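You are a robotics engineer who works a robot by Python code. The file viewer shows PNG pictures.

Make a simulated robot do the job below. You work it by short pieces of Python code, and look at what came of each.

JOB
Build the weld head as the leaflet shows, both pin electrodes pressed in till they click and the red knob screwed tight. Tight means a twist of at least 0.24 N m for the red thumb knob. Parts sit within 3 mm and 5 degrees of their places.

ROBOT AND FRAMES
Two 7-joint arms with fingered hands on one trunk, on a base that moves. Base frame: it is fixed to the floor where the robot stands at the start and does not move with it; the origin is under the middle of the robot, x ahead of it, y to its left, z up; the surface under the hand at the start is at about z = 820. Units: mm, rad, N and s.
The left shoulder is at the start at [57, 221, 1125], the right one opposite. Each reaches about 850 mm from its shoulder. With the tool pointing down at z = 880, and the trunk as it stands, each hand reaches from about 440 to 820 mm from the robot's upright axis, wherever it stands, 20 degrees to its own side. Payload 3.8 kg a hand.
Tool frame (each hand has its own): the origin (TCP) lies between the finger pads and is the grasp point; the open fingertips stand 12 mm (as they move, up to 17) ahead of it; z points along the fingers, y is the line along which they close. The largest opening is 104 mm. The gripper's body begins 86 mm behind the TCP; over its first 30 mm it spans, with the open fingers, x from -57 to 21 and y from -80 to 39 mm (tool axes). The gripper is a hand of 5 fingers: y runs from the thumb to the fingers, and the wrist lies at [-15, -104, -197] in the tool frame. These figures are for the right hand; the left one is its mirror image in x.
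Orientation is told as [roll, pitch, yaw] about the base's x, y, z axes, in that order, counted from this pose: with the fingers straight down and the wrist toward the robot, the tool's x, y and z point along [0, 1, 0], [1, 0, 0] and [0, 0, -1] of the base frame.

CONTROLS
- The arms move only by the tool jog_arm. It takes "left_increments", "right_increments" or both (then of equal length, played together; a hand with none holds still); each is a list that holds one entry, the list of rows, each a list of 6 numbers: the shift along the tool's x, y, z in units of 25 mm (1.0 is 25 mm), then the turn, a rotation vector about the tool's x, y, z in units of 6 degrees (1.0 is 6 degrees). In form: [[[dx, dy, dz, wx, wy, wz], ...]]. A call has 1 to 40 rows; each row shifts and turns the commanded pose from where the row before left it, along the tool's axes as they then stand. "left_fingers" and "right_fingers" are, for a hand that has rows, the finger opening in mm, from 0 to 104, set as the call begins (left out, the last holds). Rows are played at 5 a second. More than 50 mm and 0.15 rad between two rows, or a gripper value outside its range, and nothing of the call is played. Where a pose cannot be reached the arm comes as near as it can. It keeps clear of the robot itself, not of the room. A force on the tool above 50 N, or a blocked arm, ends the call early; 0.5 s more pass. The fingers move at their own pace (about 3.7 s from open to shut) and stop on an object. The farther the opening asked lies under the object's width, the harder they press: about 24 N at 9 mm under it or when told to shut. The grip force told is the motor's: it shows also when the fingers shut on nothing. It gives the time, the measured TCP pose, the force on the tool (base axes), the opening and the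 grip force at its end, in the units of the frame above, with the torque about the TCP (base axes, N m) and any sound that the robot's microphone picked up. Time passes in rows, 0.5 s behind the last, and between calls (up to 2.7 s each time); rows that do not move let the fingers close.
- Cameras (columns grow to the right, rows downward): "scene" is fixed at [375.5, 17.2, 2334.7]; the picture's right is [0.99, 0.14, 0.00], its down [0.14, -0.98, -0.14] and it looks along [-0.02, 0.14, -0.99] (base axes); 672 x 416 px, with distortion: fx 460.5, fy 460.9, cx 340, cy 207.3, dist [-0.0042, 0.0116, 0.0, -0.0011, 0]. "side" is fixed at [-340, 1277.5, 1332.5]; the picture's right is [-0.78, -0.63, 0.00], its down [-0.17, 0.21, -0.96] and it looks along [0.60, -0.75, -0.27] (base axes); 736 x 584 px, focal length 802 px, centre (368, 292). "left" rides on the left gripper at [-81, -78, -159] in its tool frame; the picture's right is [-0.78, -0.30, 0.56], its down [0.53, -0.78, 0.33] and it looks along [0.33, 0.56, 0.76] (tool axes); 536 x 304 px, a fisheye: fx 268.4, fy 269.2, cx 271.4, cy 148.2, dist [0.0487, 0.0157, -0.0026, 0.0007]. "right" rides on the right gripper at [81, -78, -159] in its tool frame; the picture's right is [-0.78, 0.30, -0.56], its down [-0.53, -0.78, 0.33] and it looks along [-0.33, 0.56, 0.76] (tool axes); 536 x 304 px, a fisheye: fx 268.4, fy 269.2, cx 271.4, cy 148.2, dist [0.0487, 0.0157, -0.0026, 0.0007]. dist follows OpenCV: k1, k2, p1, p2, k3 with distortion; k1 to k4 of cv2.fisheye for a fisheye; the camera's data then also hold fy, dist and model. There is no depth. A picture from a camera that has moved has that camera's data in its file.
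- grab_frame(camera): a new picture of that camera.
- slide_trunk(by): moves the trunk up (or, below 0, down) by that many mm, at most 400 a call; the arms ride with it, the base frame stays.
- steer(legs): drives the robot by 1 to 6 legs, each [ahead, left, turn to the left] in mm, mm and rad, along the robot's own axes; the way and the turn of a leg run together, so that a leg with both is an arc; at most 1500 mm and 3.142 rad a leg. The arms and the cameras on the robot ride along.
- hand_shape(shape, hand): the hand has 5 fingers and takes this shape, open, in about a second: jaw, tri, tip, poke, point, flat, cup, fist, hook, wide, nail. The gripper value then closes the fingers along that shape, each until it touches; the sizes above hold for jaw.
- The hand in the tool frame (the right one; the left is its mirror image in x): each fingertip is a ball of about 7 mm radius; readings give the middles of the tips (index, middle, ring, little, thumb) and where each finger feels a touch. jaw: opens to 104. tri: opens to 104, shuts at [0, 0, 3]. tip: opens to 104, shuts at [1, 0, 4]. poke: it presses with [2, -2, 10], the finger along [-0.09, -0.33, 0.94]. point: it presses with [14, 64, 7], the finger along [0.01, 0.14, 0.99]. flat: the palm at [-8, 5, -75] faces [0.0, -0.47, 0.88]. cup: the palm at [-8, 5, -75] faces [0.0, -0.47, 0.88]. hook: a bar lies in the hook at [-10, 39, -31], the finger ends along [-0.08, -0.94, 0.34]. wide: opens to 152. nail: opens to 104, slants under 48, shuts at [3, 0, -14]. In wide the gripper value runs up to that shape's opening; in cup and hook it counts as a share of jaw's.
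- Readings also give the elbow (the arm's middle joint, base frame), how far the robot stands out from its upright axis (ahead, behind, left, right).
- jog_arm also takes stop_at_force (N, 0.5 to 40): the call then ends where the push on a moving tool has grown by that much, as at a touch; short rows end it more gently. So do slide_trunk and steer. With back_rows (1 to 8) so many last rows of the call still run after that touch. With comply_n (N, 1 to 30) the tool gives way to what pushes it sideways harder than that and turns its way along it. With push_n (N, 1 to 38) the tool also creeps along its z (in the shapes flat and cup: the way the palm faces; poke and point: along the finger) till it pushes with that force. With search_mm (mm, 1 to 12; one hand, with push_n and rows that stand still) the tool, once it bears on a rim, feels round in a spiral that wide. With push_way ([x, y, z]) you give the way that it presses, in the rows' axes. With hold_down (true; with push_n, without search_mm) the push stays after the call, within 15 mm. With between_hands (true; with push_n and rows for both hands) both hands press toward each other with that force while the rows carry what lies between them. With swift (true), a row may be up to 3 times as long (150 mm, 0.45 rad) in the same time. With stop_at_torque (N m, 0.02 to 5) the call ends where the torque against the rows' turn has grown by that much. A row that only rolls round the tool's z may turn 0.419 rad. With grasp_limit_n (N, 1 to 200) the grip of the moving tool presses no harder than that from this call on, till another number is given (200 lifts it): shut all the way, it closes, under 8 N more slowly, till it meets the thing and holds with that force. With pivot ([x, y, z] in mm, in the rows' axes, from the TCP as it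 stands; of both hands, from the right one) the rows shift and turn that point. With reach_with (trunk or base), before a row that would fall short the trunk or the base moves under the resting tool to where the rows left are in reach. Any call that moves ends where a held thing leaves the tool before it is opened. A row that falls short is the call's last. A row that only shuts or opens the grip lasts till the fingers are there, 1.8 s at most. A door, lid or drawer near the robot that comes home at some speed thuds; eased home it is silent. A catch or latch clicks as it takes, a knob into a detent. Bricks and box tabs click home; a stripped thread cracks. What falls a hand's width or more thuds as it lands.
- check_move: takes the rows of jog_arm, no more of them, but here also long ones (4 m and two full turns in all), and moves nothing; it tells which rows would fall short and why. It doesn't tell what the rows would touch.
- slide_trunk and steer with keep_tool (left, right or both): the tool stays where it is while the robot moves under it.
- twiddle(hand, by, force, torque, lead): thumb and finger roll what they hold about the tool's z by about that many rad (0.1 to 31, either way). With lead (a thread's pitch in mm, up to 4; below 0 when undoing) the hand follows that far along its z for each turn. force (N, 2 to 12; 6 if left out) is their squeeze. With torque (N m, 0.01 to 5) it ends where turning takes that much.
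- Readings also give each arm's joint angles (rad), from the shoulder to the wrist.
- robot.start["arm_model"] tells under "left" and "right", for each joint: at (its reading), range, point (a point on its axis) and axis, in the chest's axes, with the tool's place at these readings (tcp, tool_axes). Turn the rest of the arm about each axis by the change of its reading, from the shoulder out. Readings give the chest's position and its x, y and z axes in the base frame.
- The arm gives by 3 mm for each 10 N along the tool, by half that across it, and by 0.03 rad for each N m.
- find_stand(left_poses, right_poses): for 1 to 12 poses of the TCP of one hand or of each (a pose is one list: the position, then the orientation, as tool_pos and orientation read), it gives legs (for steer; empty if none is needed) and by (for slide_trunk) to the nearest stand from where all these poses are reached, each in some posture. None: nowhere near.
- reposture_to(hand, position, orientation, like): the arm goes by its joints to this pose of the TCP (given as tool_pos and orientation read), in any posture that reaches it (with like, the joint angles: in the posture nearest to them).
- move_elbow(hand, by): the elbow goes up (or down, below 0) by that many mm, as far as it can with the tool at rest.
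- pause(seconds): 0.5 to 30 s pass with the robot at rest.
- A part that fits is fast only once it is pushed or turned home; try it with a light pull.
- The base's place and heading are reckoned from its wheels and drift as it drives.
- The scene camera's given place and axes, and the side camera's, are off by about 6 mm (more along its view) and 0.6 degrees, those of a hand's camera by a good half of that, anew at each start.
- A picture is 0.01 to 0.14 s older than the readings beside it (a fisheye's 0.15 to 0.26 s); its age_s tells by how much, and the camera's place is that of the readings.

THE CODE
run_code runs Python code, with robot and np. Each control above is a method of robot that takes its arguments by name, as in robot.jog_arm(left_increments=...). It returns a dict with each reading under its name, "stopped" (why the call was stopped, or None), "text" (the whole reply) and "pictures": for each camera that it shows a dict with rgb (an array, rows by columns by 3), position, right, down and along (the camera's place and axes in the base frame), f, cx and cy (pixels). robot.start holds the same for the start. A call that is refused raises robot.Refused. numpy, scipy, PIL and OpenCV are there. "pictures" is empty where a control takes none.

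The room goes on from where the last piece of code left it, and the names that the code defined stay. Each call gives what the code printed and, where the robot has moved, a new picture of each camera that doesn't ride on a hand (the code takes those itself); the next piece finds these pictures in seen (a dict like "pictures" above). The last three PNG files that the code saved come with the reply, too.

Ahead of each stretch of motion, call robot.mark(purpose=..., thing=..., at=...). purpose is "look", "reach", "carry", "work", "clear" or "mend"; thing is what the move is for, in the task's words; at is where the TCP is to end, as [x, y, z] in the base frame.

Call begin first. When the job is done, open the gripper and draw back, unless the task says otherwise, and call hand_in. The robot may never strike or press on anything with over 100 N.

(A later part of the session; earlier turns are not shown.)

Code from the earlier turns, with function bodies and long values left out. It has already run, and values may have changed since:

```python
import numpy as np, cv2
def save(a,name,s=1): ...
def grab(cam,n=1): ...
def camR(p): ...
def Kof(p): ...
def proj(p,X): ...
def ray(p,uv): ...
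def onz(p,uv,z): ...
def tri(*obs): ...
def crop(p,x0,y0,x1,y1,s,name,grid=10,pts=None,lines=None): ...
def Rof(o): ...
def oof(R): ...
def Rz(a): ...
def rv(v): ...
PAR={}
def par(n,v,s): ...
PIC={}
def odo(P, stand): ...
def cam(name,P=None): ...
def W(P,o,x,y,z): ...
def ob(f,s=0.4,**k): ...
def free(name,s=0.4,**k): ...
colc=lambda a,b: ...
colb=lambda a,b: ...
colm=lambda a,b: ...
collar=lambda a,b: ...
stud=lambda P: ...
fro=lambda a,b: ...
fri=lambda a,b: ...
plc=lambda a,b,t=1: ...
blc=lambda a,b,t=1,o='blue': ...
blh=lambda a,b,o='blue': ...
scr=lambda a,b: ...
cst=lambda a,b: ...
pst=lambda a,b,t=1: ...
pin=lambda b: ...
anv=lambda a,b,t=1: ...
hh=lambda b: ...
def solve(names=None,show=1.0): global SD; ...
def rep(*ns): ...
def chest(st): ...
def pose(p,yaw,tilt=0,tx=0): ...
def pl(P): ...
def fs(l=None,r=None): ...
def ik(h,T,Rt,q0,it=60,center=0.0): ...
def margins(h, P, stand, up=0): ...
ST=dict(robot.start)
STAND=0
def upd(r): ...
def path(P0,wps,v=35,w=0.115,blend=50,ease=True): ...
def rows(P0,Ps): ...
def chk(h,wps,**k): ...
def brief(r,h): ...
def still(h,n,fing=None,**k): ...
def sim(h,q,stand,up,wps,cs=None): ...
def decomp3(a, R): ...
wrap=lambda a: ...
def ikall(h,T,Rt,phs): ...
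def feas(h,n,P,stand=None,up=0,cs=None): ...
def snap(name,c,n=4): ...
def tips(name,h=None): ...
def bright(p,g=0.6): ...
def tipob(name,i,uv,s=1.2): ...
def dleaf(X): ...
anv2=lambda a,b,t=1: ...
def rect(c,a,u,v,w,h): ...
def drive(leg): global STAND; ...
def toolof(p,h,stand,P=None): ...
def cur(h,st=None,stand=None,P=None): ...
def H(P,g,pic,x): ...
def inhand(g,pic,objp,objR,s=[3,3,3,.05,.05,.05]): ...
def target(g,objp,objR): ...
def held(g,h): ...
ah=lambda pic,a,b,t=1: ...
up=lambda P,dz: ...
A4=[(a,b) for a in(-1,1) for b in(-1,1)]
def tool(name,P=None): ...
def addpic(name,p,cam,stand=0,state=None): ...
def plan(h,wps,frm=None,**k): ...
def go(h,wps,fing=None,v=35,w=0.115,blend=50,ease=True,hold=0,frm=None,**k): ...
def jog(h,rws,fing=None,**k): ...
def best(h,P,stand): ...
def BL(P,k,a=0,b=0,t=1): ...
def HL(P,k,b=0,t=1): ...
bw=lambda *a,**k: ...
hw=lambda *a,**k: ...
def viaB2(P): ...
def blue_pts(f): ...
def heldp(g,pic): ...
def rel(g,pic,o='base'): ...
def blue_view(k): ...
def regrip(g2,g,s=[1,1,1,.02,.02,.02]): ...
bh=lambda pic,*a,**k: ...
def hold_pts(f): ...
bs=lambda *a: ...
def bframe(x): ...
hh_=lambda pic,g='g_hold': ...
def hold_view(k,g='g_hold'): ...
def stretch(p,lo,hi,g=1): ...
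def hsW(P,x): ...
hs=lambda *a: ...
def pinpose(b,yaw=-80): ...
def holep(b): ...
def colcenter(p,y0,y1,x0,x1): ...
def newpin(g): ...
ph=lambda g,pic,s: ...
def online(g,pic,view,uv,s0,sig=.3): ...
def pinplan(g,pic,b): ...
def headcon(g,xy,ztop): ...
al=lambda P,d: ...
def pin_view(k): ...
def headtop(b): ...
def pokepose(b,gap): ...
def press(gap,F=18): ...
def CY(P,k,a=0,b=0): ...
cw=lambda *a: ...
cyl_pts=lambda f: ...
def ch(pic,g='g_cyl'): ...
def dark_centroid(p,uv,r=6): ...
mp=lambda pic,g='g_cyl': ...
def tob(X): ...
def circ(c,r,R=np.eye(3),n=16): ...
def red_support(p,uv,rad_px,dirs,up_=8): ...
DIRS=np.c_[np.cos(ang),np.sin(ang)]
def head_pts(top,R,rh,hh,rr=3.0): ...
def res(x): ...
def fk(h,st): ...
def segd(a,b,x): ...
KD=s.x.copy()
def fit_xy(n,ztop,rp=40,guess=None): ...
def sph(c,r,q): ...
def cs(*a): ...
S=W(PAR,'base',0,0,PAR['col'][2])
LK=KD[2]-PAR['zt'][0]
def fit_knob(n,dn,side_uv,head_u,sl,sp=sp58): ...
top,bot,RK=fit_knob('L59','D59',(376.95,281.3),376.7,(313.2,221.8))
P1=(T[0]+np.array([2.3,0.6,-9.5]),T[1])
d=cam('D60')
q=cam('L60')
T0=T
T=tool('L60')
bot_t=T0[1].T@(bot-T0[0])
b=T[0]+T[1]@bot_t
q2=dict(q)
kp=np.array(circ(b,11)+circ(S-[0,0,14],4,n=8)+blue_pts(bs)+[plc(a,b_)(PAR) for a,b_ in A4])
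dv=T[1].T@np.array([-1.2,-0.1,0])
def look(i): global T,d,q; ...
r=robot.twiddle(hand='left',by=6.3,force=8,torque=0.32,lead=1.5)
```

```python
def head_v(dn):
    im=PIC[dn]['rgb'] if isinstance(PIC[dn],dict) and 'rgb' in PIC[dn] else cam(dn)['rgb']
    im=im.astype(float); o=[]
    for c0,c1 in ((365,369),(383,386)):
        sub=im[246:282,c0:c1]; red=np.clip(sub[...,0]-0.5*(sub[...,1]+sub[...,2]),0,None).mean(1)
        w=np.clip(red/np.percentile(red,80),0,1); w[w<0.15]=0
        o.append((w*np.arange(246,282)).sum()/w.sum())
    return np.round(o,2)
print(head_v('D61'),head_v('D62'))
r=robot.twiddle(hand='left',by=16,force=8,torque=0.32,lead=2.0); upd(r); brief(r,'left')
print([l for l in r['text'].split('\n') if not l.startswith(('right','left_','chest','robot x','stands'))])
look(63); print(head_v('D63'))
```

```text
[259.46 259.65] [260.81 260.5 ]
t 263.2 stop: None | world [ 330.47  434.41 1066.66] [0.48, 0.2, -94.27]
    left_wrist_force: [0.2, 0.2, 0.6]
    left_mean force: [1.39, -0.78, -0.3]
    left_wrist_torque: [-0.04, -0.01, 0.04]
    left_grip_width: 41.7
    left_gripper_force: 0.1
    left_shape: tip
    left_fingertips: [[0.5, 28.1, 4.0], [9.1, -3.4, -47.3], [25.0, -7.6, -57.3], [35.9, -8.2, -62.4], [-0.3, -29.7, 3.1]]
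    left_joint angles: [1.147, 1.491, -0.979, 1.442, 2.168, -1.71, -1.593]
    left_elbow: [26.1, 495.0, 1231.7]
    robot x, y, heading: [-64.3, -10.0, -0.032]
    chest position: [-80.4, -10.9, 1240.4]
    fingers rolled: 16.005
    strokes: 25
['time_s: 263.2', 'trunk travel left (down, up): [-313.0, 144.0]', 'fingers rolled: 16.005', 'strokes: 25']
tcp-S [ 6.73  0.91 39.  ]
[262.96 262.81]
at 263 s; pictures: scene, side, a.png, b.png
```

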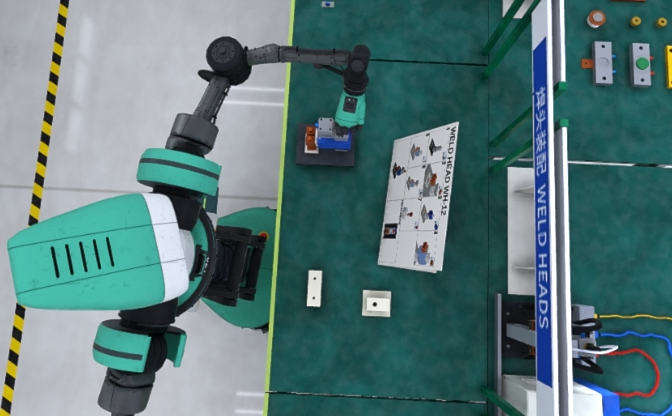

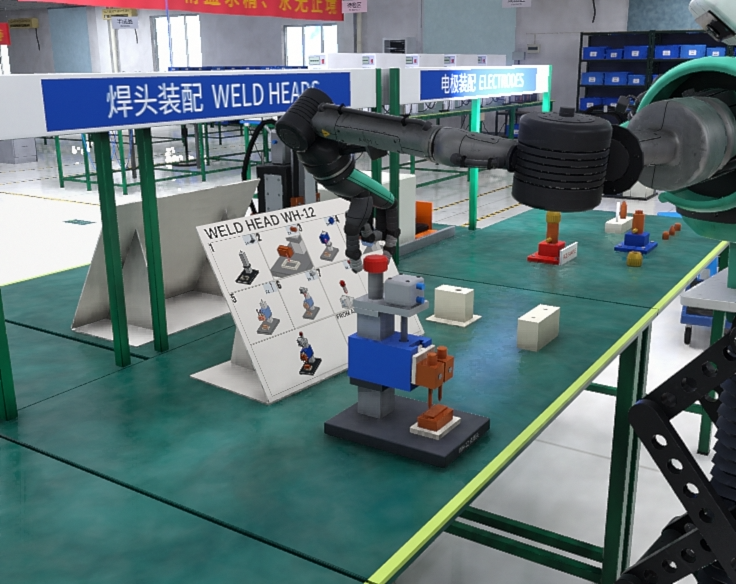

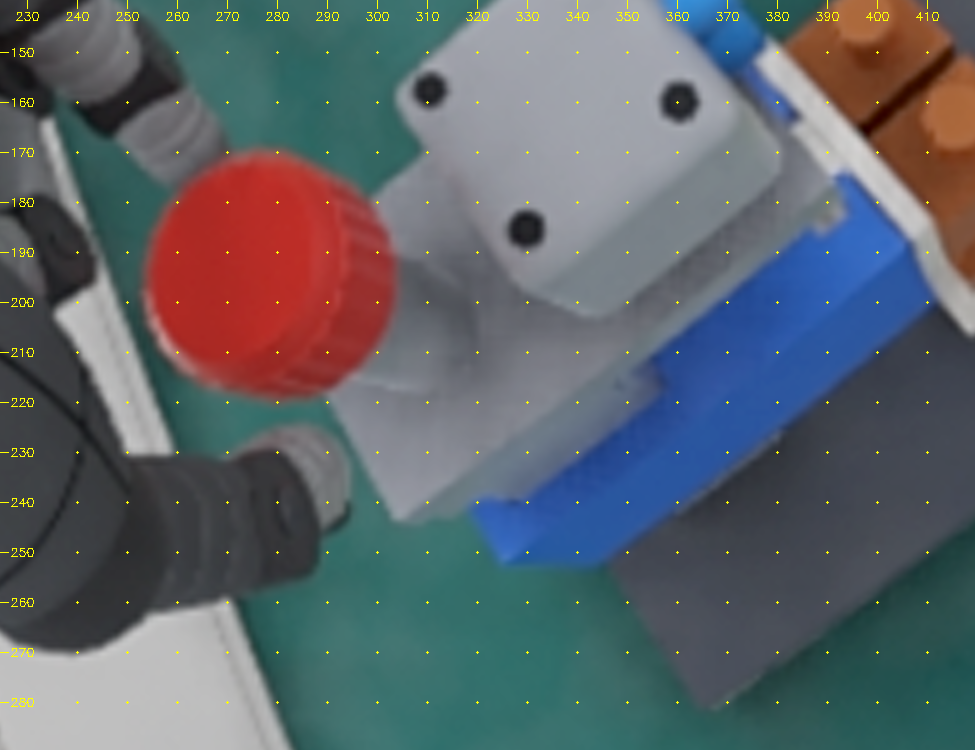

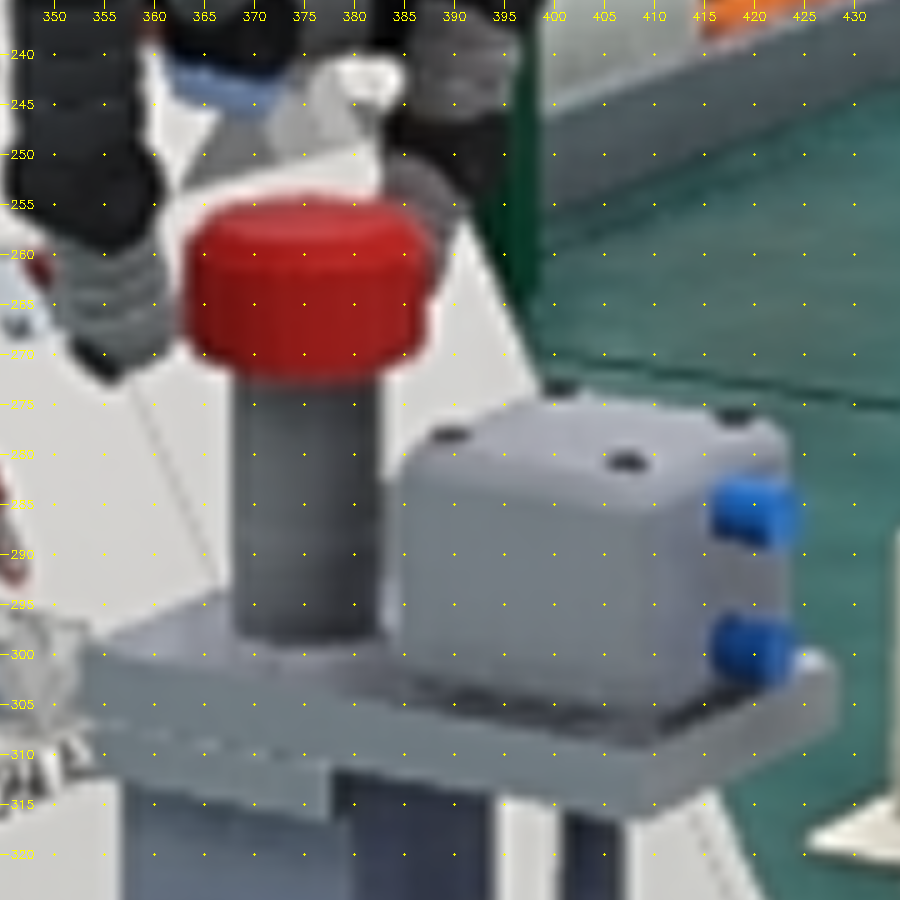

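```python
print(r['text'])
KT=np.array([S[0],S[1],W(PAR,'base',0,0,PAR['col'][1])[2]+9.8+LK]); print(KT)
print(proj(d,KT),proj(d,KT-[0,0,LK]))
sp=red_support(d,proj(d,KT-[0,0,8])[0],20,DIRS)[0]
print(np.round(sp-(proj(d,head_pts(KT,np.eye(3),KD[3],KD[4]))@DIRS.T).max(0),1))
K63,rs=fit_xy('L63',KT[2],guess=KT); print(K63-KT,np.round(rs,1)); print('knob top in tool',T[1].T@(K63-T[0]))
PAR['cseat_old']=PAR['cseat'].copy() if False else None; PAR.pop('cseat_old')
def cs0(*a):
    def f(P):
        x=np.array(CY(P,*a),float)-[P['cyld'][2],0,P['cyle'][0]]
        return W(P,'base',x[0],x[1],x[2]+P['col'][1])
    return f
kp=np.array(cyl_pts(cs0)+[cs0('pb',a,b)(PAR) for a,b in A4]+circ(KT-[0,0,LK],11)+circ(KT-[0,0,3],17))
crop(d,345,235,435,325,10,'b.png',grid=5,pts=proj(d,kp))
```

```text
time_s: 263.2
left_tool_pos: [330.7, 434.1, 1066.9]
left_orientation: [0.006, 0.001, -1.641]
left_wrist_force: [0.2, 0.2, 0.6]
left_mean force: [1.39, -0.78, -0.3]
left_wrist_torque: [-0.04, -0.01, 0.04]
left_grip_width: 41.7
left_gripper_force: 0.1
left_shape: tip
left_fingertips: [[0.5, 28.1, 4.0], [9.1, -3.4, -47.3], [25.0, -7.6, -57.3], [35.9, -8.2, -62.4], [-0.3, -29.7, 3.1]]
left_joint angles: [1.147, 1.491, -0.979, 1.442, 2.168, -1.71, -1.593]
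left_elbow: [26.1, 495.0, 1231.7]
right_tool_pos: [366.5, -468.1, 1073.8]
right_orientation: [0.005, 0.001, -0.3]
right_wrist_force: [0.6, 1.1, 0.3]
right_mean force: [-0.17, 0.04, 0.06]
right_wrist_torque: [0.01, -0.02, 0.01]
right_grip_width: 63.9
right_gripper_force: 0.0
right_shape: tri
right_fingertips: [[8.9, 39.0, 3.3], [-7.9, 39.0, 3.6], [-25.6, -7.2, -55.9], [-35.6, -8.3, -61.7], [-0.2, -40.6, 2.8]]
right_joint angles: [2.1, 1.688, -1.916, 2.023, -1.943, 1.176, -2.475]
right_elbow: [-58.4, -525.3, 1225.1]
trunk travel left (down, up): [-313.0, 144.0]
robot x, y, heading: [-64.3, -10.0, -0.032]
stands out: [513.0, 372.0, 612.0, 576.0]
chest position: [-80.4, -10.9, 1240.4]
chest axes: [[0.9979, -0.0312, -0.0562], [0.0313, 0.9995, 0.0], [0.0562, -0.0017, 0.9984]]
fingers rolled: 16.005
strokes: 25
[ 323.74  433.5  1071.98]
[[375.01 257.54]] [[375.28 297.72]]
[ 0.5 -0.8 -1.  -1.3 -1.2 -0.2 -0.5 -0.8 -1.7 -1.6 -1.2 -0.7 -0.3 -0.5 -0.5 -0.5  0.1  0.6  0.8  1.6  1.1  0.6  0.6  0.3]
[0.62 0.21 0.  ] [-0.2 -0.4 -0.4 -0.3 -0.3 -0.1 -0.  -0.3 -0.4  0.3  0.3 -0.2 -0.4 -0.3 -0.3 -0.4 -0.4 -0.5 -0.1 -0.5  0.   0.3  0.2 -0.3]
knob top in tool [-6.    1.13 -5.37]
at 263 s; pictures: b.png
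```

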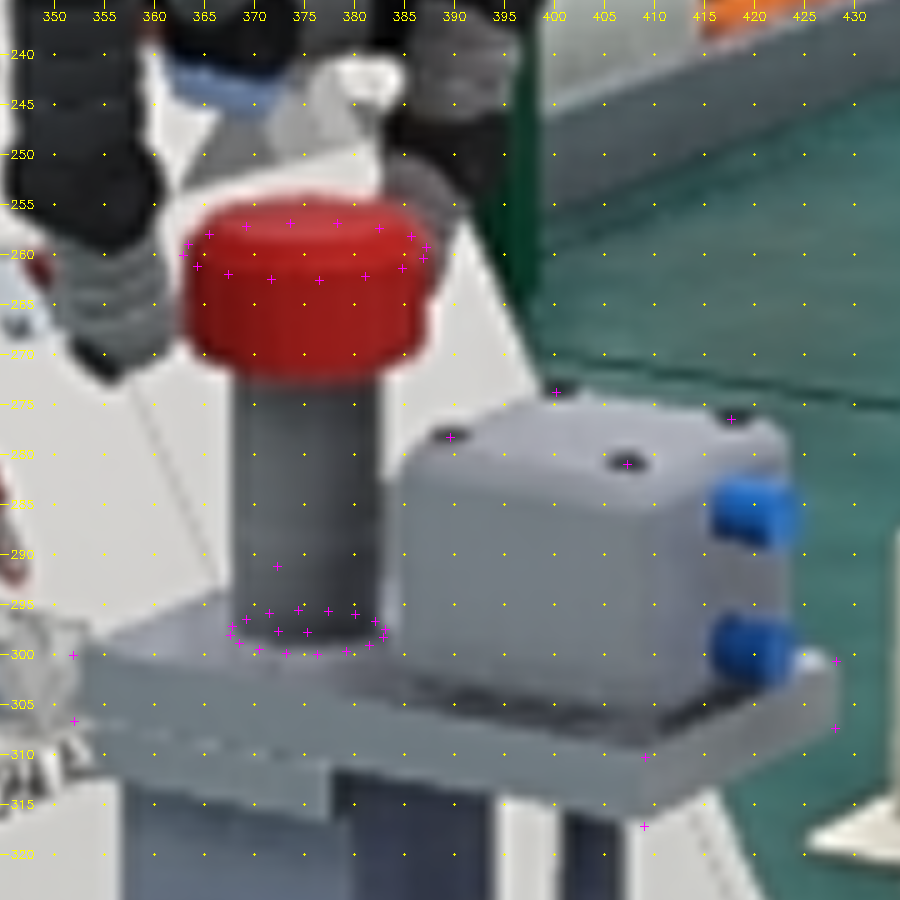

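```python
robot.mark(purpose="work", thing="red thumb knob", at=[324,434,1065])
Pn=pose([K63[0]-0.3,K63[1],1065.3],-55)
r=go('left',[Pn],fing=46,v=3,w=0.1,hold=2,frm=T)
look(64)
KT[2]=1072.8
def knob_in_tool(n):
    par('n_'+n,np.zeros(6),[2,2,2,0.002,0.002,0.002])
    q=cam(n)
    for a,b in A4:
        uv=dark_centroid(q,proj(q,cs0('s',a,b)(PAR))[0],7); ob(cs0('s',a,b),0.25,**{n:uv})
    solve(['n_'+n],show=1.7); T=tool(n)
    print(np.round(PAR['n_'+n],3).tolist()); return T[1].T@(KT-T[0])
print('knob top in tool',knob_in_tool('L64'))
q=cam('L64'); q2=dict(q); q2['rgb']=np.clip((q['rgb']/255.)**0.7*255,0,255).astype(np.uint8)
crop(q2,225,140,420,290,5,'a.png',grid=10,pts=proj(q,np.array(circ(KT-[0,0,3],17)+circ(KT-[0,0,18],17)+cyl_pts(cs0))))
```

```text
t 265.5 stop: None | world [ 323.49  433.87 1063.33] [-0.47, 0.27, -54.84]
    left_wrist_force: [0.6, 0.3, 0.7]
    left_mean force: [0.12, -0.54, -0.2]
    left_wrist_torque: [0.0, 0.0, -0.03]
    left_grip_width: 45.3
    left_gripper_force: 0.1
    left_shape: tip
    left_fingertips: [[0.2, 30.1, 3.8], [9.1, -3.4, -47.3], [24.4, -7.0, -56.0], [36.4, -8.0, -61.5], [-0.4, -31.6, 3.4]]
    left_joint angles: [1.065, 1.796, -1.044, 1.738, 2.244, -1.183, -1.072]
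    left_elbow: [-51.4, 498.7, 1272.4]
    left joints allow a turn about the tool's z of: [1.222, -2.443]
    robot x, y, heading: [-64.3, -10.0, -0.032]
    chest position: [-80.4, -10.9, 1240.4]
tcp-S [-0.25  0.36 35.67]
chi2 528.6 n 1348
[-0.919, -0.745, 1.67, -0.001, -0.001, -0.002]
knob top in tool [-1.1  -1.27 -9.96]
at 266 s; pictures: scene, side, b.png, a.png
```

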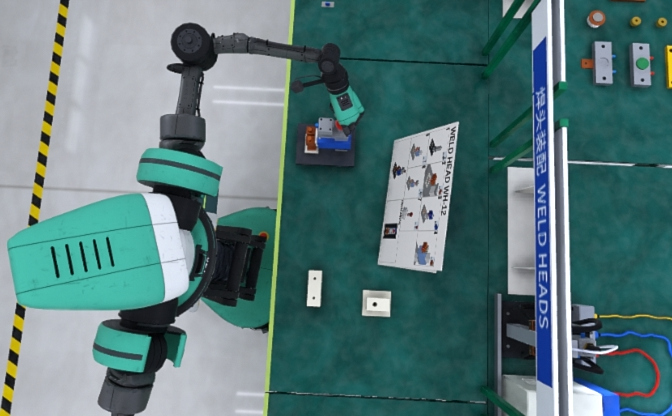

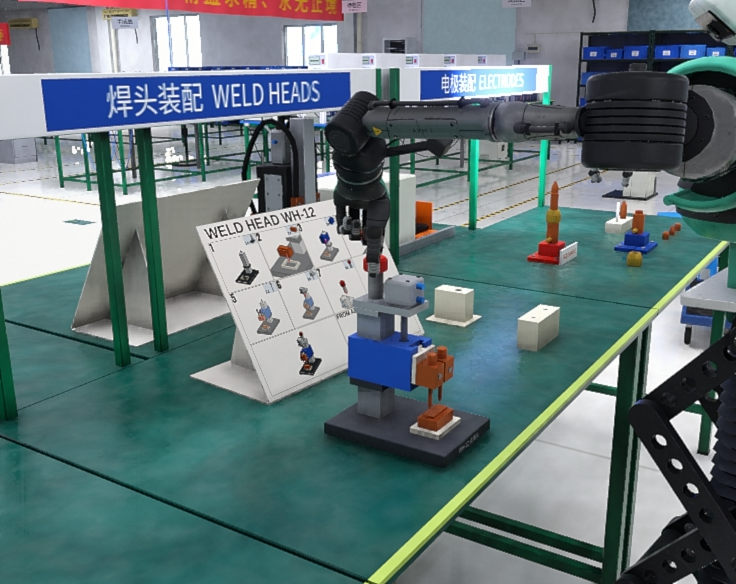

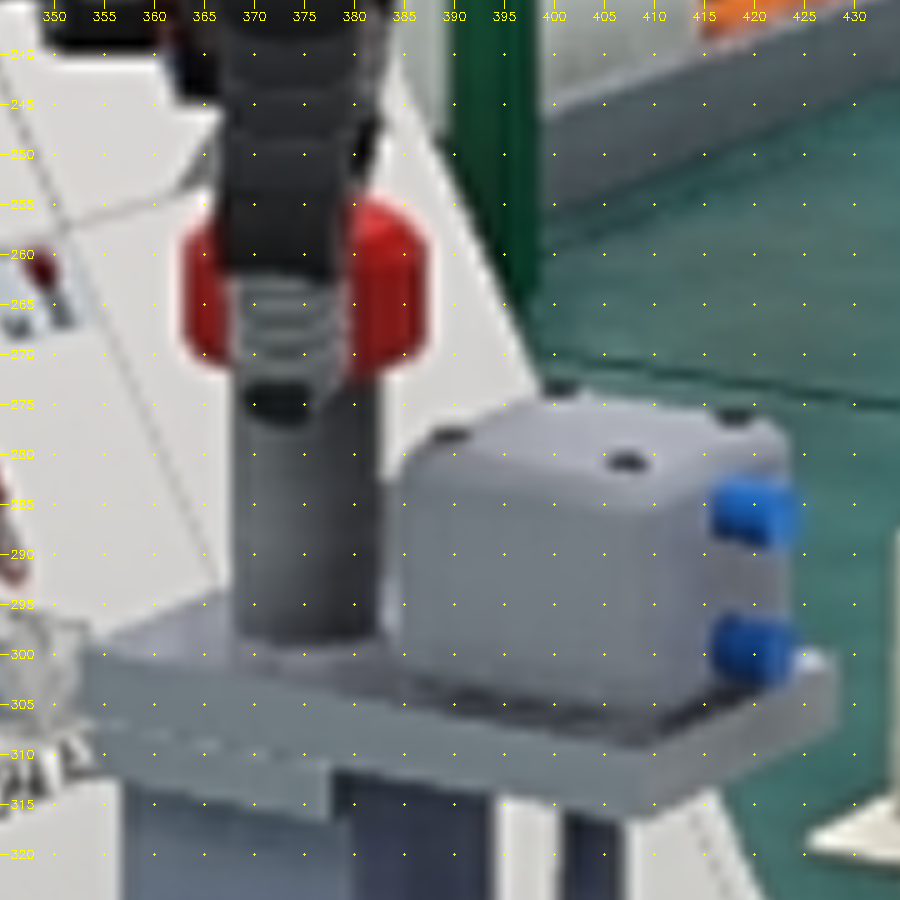

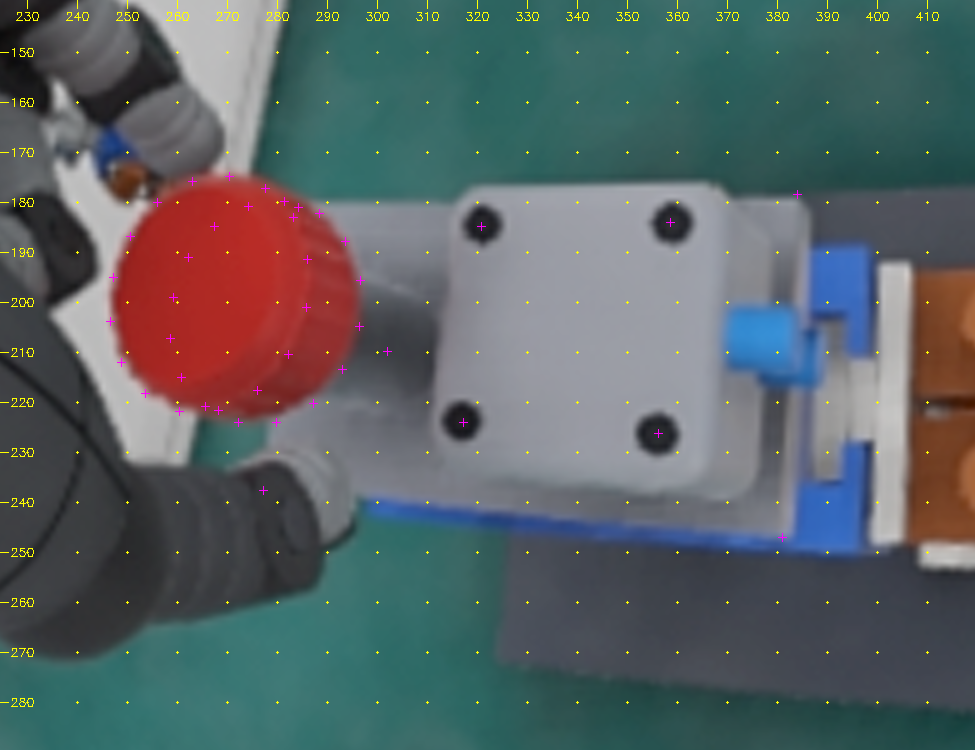

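```python
r=jog('left',[[-0.4,-0.3,-0.8]]+[[0,0,0]]*6,fing=18,grasp_limit_n=22)
ok=r['stopped'] is None and 27<r['left_grip_width']<36 and np.linalg.norm(r['left_mean force'])<7
if ok:
    rws=[[0,0,0,0,0,1.5/6]]*20
    r=robot.jog_arm(left_increments=[rws],stop_at_torque=0.33,stop_at_force=14); upd(r); brief(r,'left')
    print([l for l in r['text'].split('\n') if not l.startswith(('right','left_','chest','robot x','stands'))])
look(65); print(head_v('D65'))
```

```text
t 268.0 stop: None | world [ 321.85  432.94 1065.47] [-0.41, 0.16, -55.03]
    left_wrist_force: [-1.0, -0.5, 0.0]
    left_mean force: [-0.34, 0.15, -0.13]
    left_wrist_torque: [0.01, 0.0, -0.04]
    left_grip_width: 26.6
    left_gripper_force: 10.1
    left_shape: tip
    left_fingertips: [[0.2, 21.1, 3.8], [8.9, -2.5, -59.6], [24.9, -3.9, -66.0], [36.6, -4.4, -70.9], [-0.2, -22.4, 3.0]]
    left_touch: [[1.1, 16.8, 4.5], -, -, -, [0.9, -16.5, 2.8]]
    left_joint angles: [1.065, 1.799, -1.042, 1.742, 2.246, -1.185, -1.072]
    left_elbow: [-49.6, 500.2, 1272.6]
    left joints allow a turn about the tool's z of: [1.222, -2.443]
    robot x, y, heading: [-64.4, -10.0, -0.032]
    chest position: [-80.7, -11.2, 1240.4]
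tcp-S [-1.89 -0.56 37.8 ]
[263.51 262.82]
at 268 s; pictures: scene, side, a.png, b.png
```

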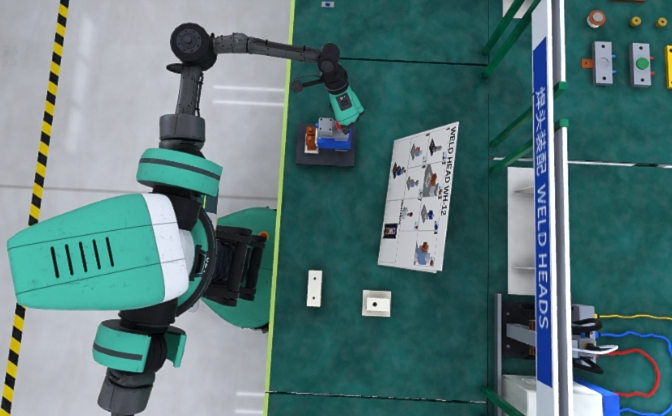

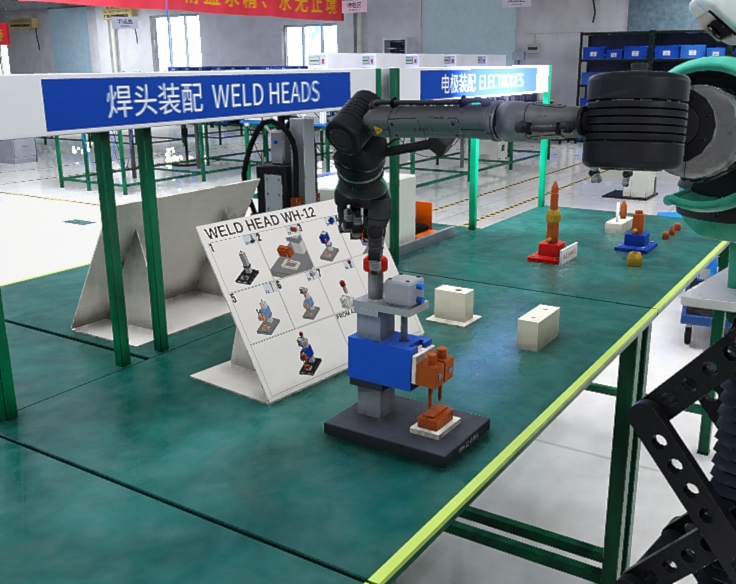

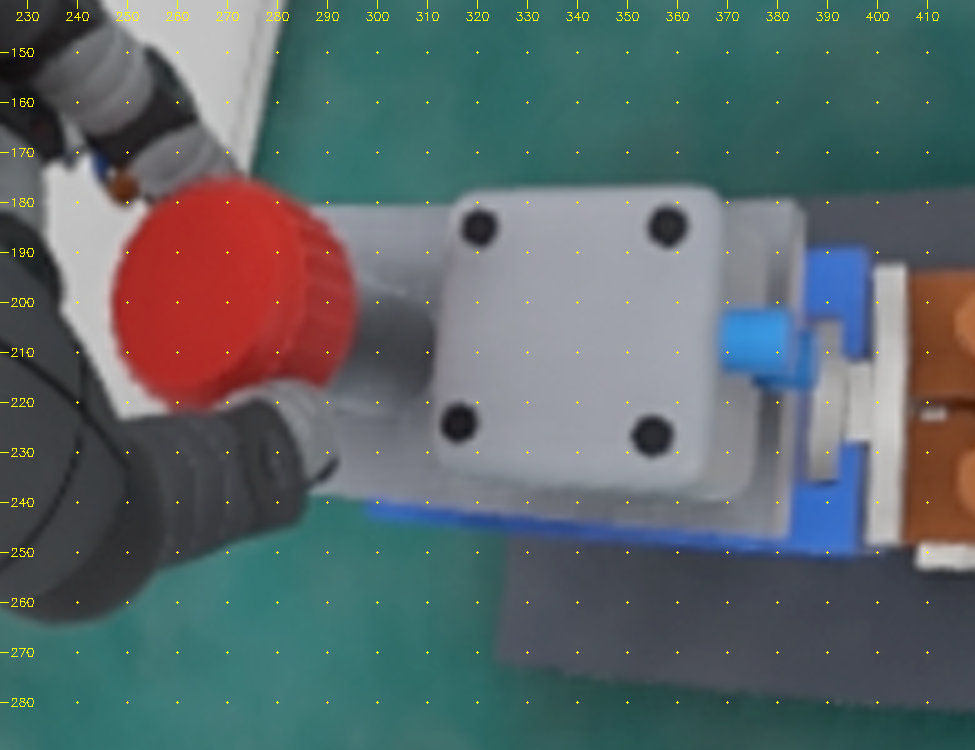

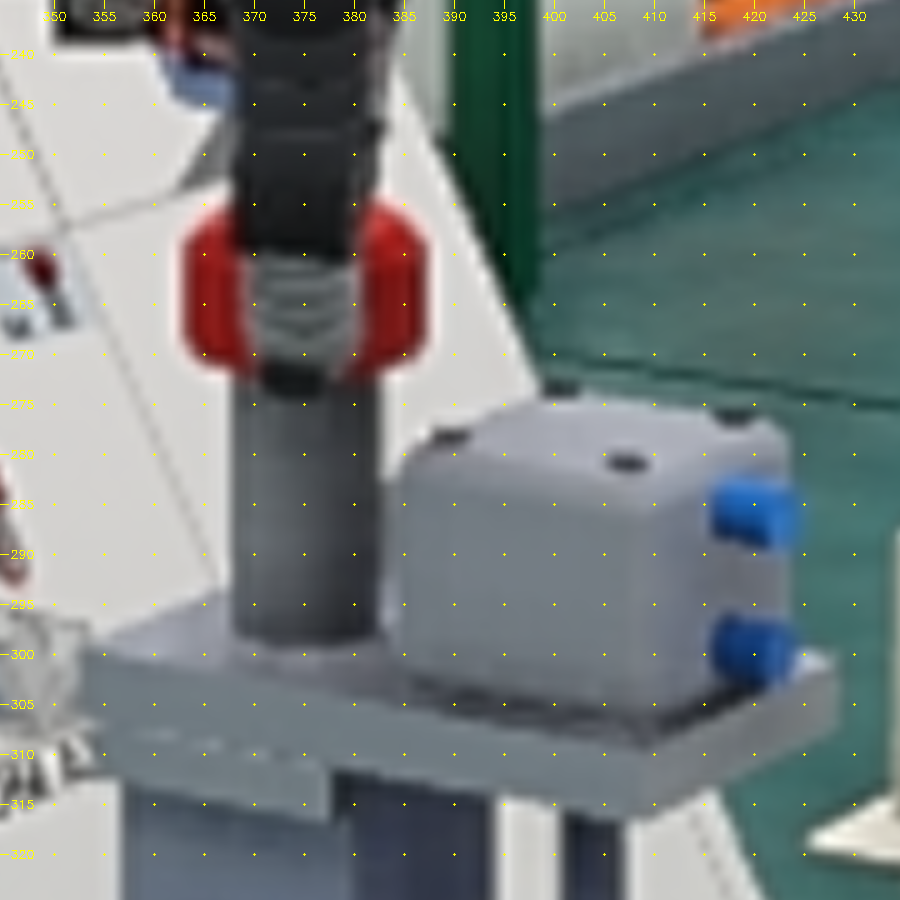

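```python
r=still('left',5,fing=0,grasp_limit_n=24)
tc=r.get('left_touch')
ok=r['stopped'] is None and r['left_gripper_force']>15 and np.linalg.norm(r['left_mean force'])<7 and tc and tc[0] is not None and tc[4] is not None and abs(tc[0][0])<4 and abs(tc[4][0])<4
print('ok',ok)
if ok:
    rws=[[0,0,0,0,0,1.5/6]]*16
    r=robot.jog_arm(left_increments=[rws],stop_at_torque=0.33); upd(r); brief(r,'left')
    print([l for l in r['text'].split('\n') if not l.startswith(('right','left_','chest','robot x','stands'))])
look(66); print(head_v('D66'))
```

```text
t 269.5 stop: None | world [ 322.16  433.29 1065.27] [-0.4, 0.16, -55.01]
    left_wrist_force: [-1.3, -1.8, 0.3]
    left_mean force: [-0.91, -1.09, -0.1]
    left_wrist_torque: [0.0, -0.04, 0.04]
    left_grip_width: 28.3
    left_gripper_force: 13.8
    left_shape: tip
    left_fingertips: [[-0.9, 21.0, 4.5], [8.9, -2.5, -59.6], [24.9, -3.9, -66.0], [36.6, -4.4, -70.9], [0.0, -20.7, 2.9]]
    left_touch: [[0.2, 17.3, 4.1], -, -, -, [1.4, -15.9, 3.1]]
    left_joint angles: [1.065, 1.799, -1.042, 1.742, 2.246, -1.185, -1.072]
    left_elbow: [-49.6, 500.2, 1272.6]
    left joints allow a turn about the tool's z of: [1.222, -2.443]
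    robot x, y, heading: [-64.3, -10.0, -0.032]
    chest position: [-80.5, -11.0, 1240.4]
ok False
tcp-S [-1.58 -0.21 37.6 ]
[263.65 262.85]
at 270 s; pictures: scene, side, a.png, b.png
```

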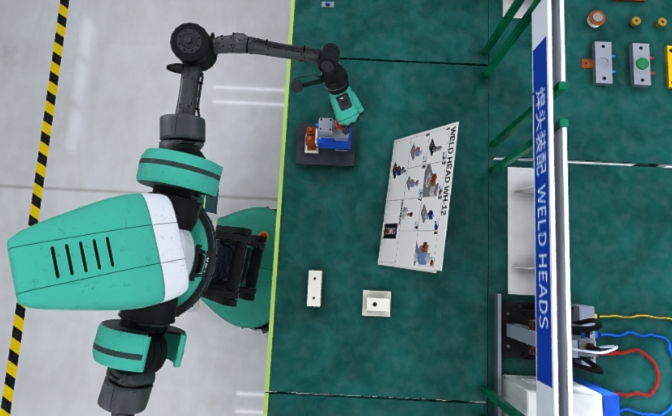

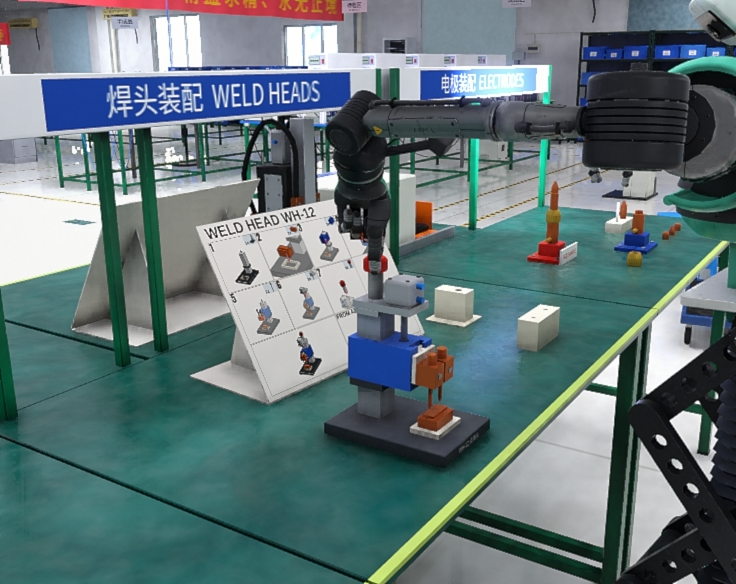

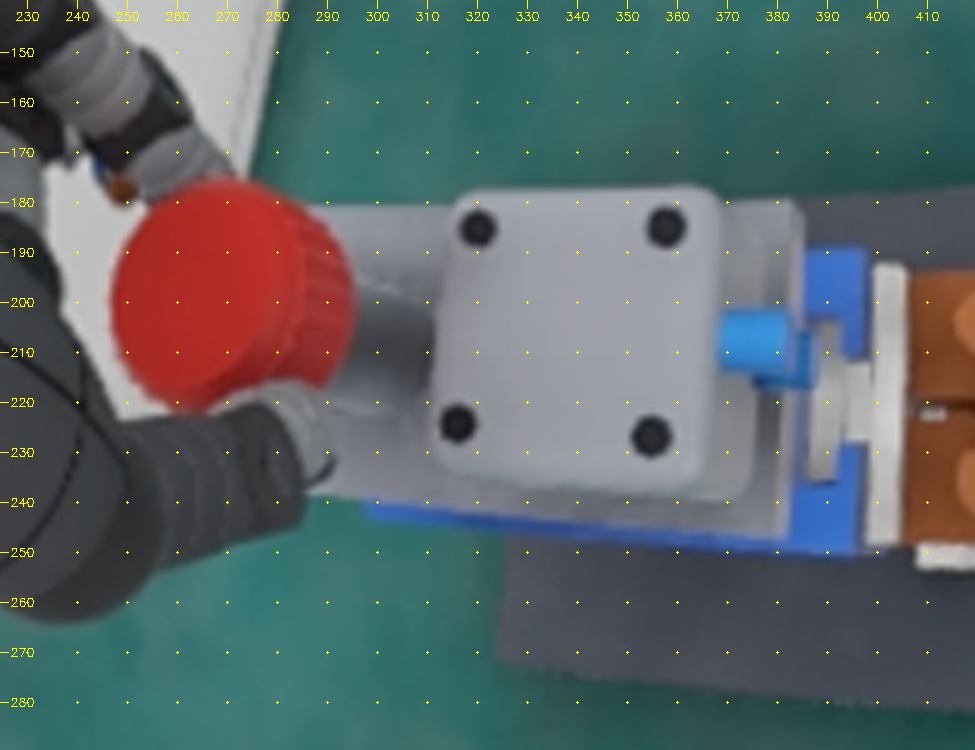

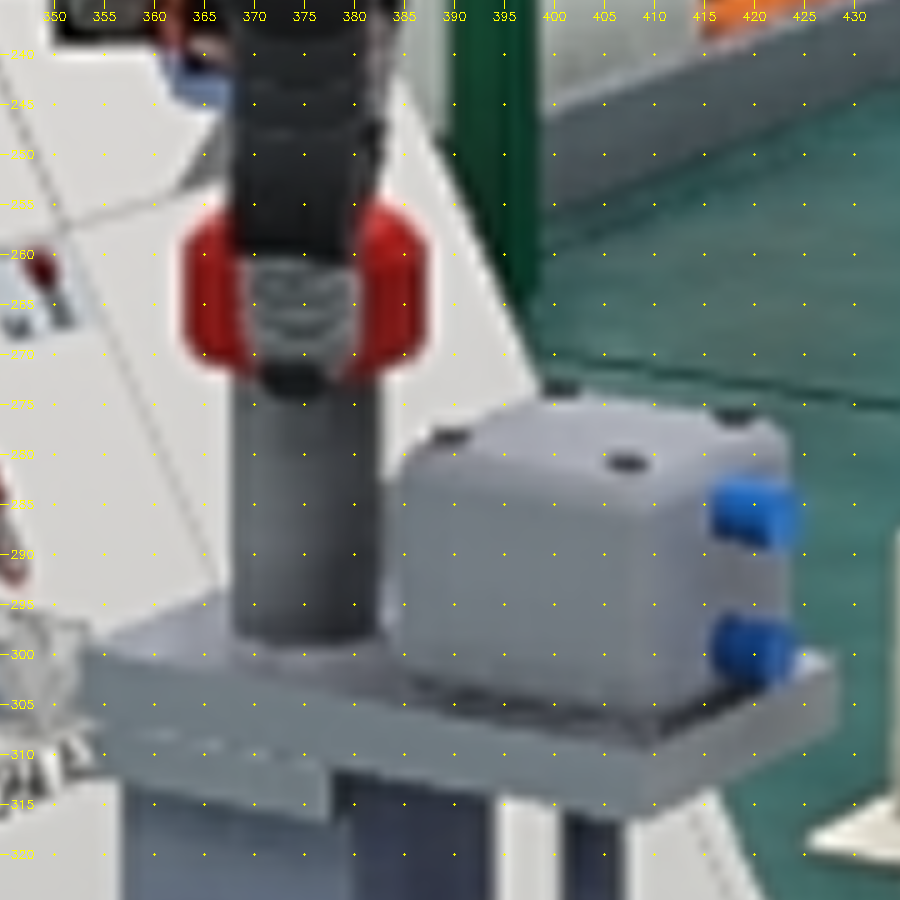

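```python
rws=[[0,0,0,0,0,1.5/6]]*16
r=robot.jog_arm(left_increments=[rws],stop_at_torque=0.33); upd(r); brief(r,'left')
print([l for l in r['text'].split('\n') if not l.startswith(('right','left_','chest','robot x','stands'))])
look(67); print(head_v('D67'))
```

```text
t 274.3 stop: stopped in row 14 (left hand): the torque grew by the amount asked; the commanded pose is now the measured one | world [ 322.37  433.85 1065.21] [-0.15, -0.19, -72.86]
    left_wrist_force: [-0.3, 0.2, 0.2]
    left_wrist_torque: [-0.02, -0.01, 0.32]
    left_grip_width: 25.4
    left_gripper_force: 24.3
    left_shape: tip
    left_fingertips: [[-0.2, 19.8, 4.4], [8.9, -2.5, -59.6], [24.9, -3.9, -66.0], [36.6, -4.4, -70.9], [-1.5, -19.7, 1.9]]
    left_touch: [[0.4, 17.2, 3.6], -, -, -, [-2.1, -16.2, 2.4]]
    left_joint angles: [1.075, 1.676, -1.004, 1.606, 2.255, -1.417, -1.333]
    left_elbow: [-20.0, 503.5, 1255.4]
    left joints allow a turn about the tool's z of: [0.873, -4.363]
    robot x, y, heading: [-64.4, -10.0, -0.032]
    chest position: [-80.4, -10.8, 1240.4]
    stopped in row 14 (left hand): the torque grew by the amount asked; the commanded pose is now the measured one
['time_s: 274.3', "left joints allow a turn about the tool's z of: [0.873, -4.363]", 'trunk travel left (down, up): [-312.0, 144.0]', 'stopped in row 14 (left hand): the torque grew by the amount asked; the commanded pose is now the measured one']
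tcp-S [-1.37  0.35 37.54]
[269.06 262.61]
at 274 s; pictures: scene, side, a.png, b.png
```

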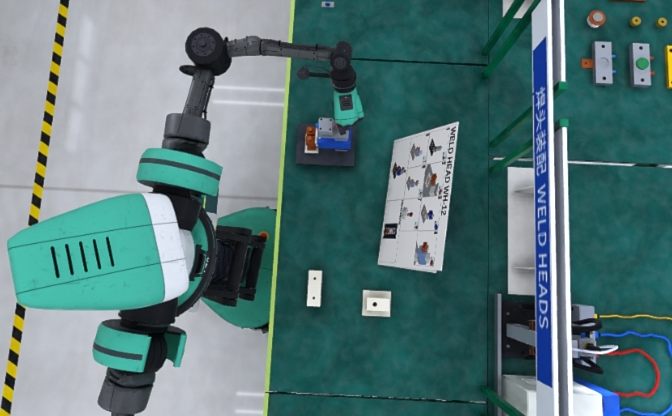

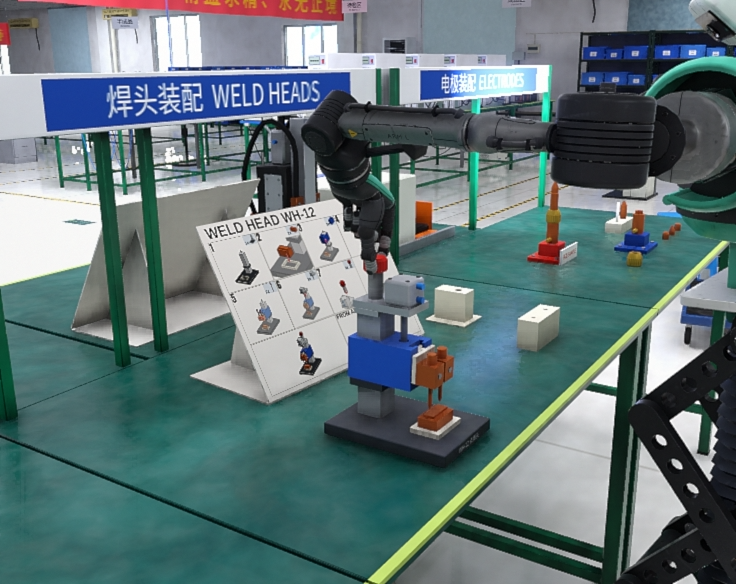

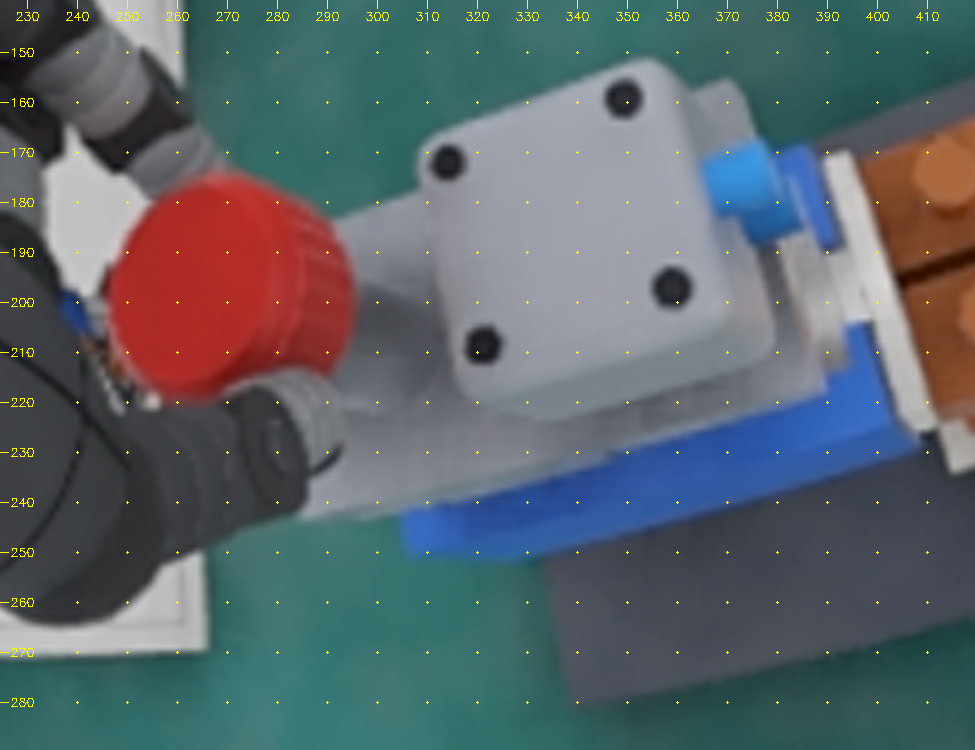

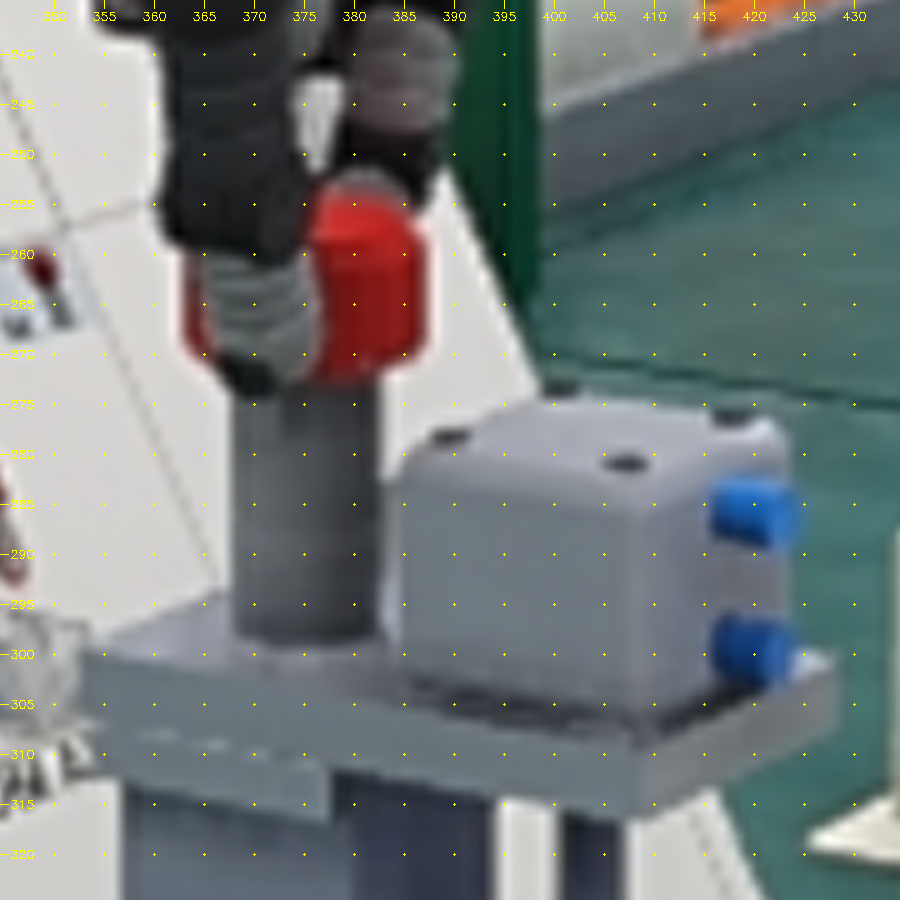

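```python
T=tool('L67')
wps=[up(T,50),(np.array([300,455,1190.]),T[1])]
chk('left',wps,v=25,blend=30)
robot.mark(purpose="clear", thing="red thumb knob", at=[300,455,1190])
r=still('left',4,fing=62)
if r['left_grip_width']>44 and r['left_gripper_force']<2:
    r=go('left',wps,v=25,blend=30,hold=1,frm=T)
snap('L68','left',6); addpic('D68',grab('side',10),'side',STAND,dict(ST)); addpic('S68',grab('scene',6),'scene',STAND,dict(ST))
d=cam('D68'); q=cam('L68')
kp=np.array(cyl_pts(cs0)+blue_pts(bs)+hold_pts(hs)+[plc(a,b)(PAR) for a,b in A4])
crop(d,315,240,500,475,5,'a.png',grid=20,pts=proj(d,kp))
crop(d,315,240,500,475,5,'b.png',grid=1000)
q2=dict(q); q2['rgb']=np.clip((q['rgb']/255.)**0.7*255,0,255).astype(np.uint8)
crop(q2,110,20,470,304,3,'c.png',grid=1000)
```

```text
8 rows: every row is in reach
left fingertips at the last pose, as now bent (base frame): [[306.0, 435.0, 1187.0], [309.0, 459.0, 1250.0], [323.0, 466.0, 1257.0], [334.0, 470.0, 1262.0], [293.0, 473.0, 1189.0]]
t 276.3 stop: None | world [ 324.4   433.84 1064.81] [-0.18, -0.15, -73.36]
    left_wrist_force: [0.5, 0.5, -0.4]
    left_mean force: [-0.07, -0.15, -0.44]
    left_wrist_torque: [-0.02, -0.02, 0.01]
    left_grip_width: 63.0
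    left_gripper_force: 0.0
    left_shape: tip
    left_fingertips: [[-0.4, 37.2, 3.4], [9.3, -4.0, -46.5], [25.0, -7.1, -55.1], [35.9, -8.4, -61.6], [0.8, -40.5, 2.6]]
    left_joint angles: [1.077, 1.67, -1.0, 1.602, 2.253, -1.426, -1.339]
    left_elbow: [-19.3, 505.6, 1253.0]
    left joints allow a turn about the tool's z of: [0.873, -4.363]
    robot x, y, heading: [-64.3, -10.0, -0.032]
    chest position: [-80.4, -11.0, 1240.4]
t 278.2 stop: None | world [ 301.81  454.57 1190.45] [-0.0, -0.22, -73.29]
    left_wrist_force: [0.8, 0.7, -0.3]
    left_wrist_torque: [-0.02, 0.0, 0.01]
    left_grip_width: 63.0
    left_gripper_force: 0.0
    left_shape: tip
    left_fingertips: [[-0.4, 37.2, 3.4], [9.3, -4.0, -46.5], [25.0, -7.1, -55.1], [35.9, -8.4, -61.6], [0.8, -40.5, 2.6]]
    left_joint angles: [1.216, 1.628, -0.752, 1.496, 2.213, -1.777, -1.164]
    left_elbow: [-10.9, 501.5, 1258.4]
    left joints allow a turn about the tool's z of: [0.349, -4.363]
    robot x, y, heading: [-64.3, -10.0, -0.032]
    chest position: [-80.4, -11.0, 1240.5]
at 278 s; pictures: scene, side, a.png, b.png, c.png
```

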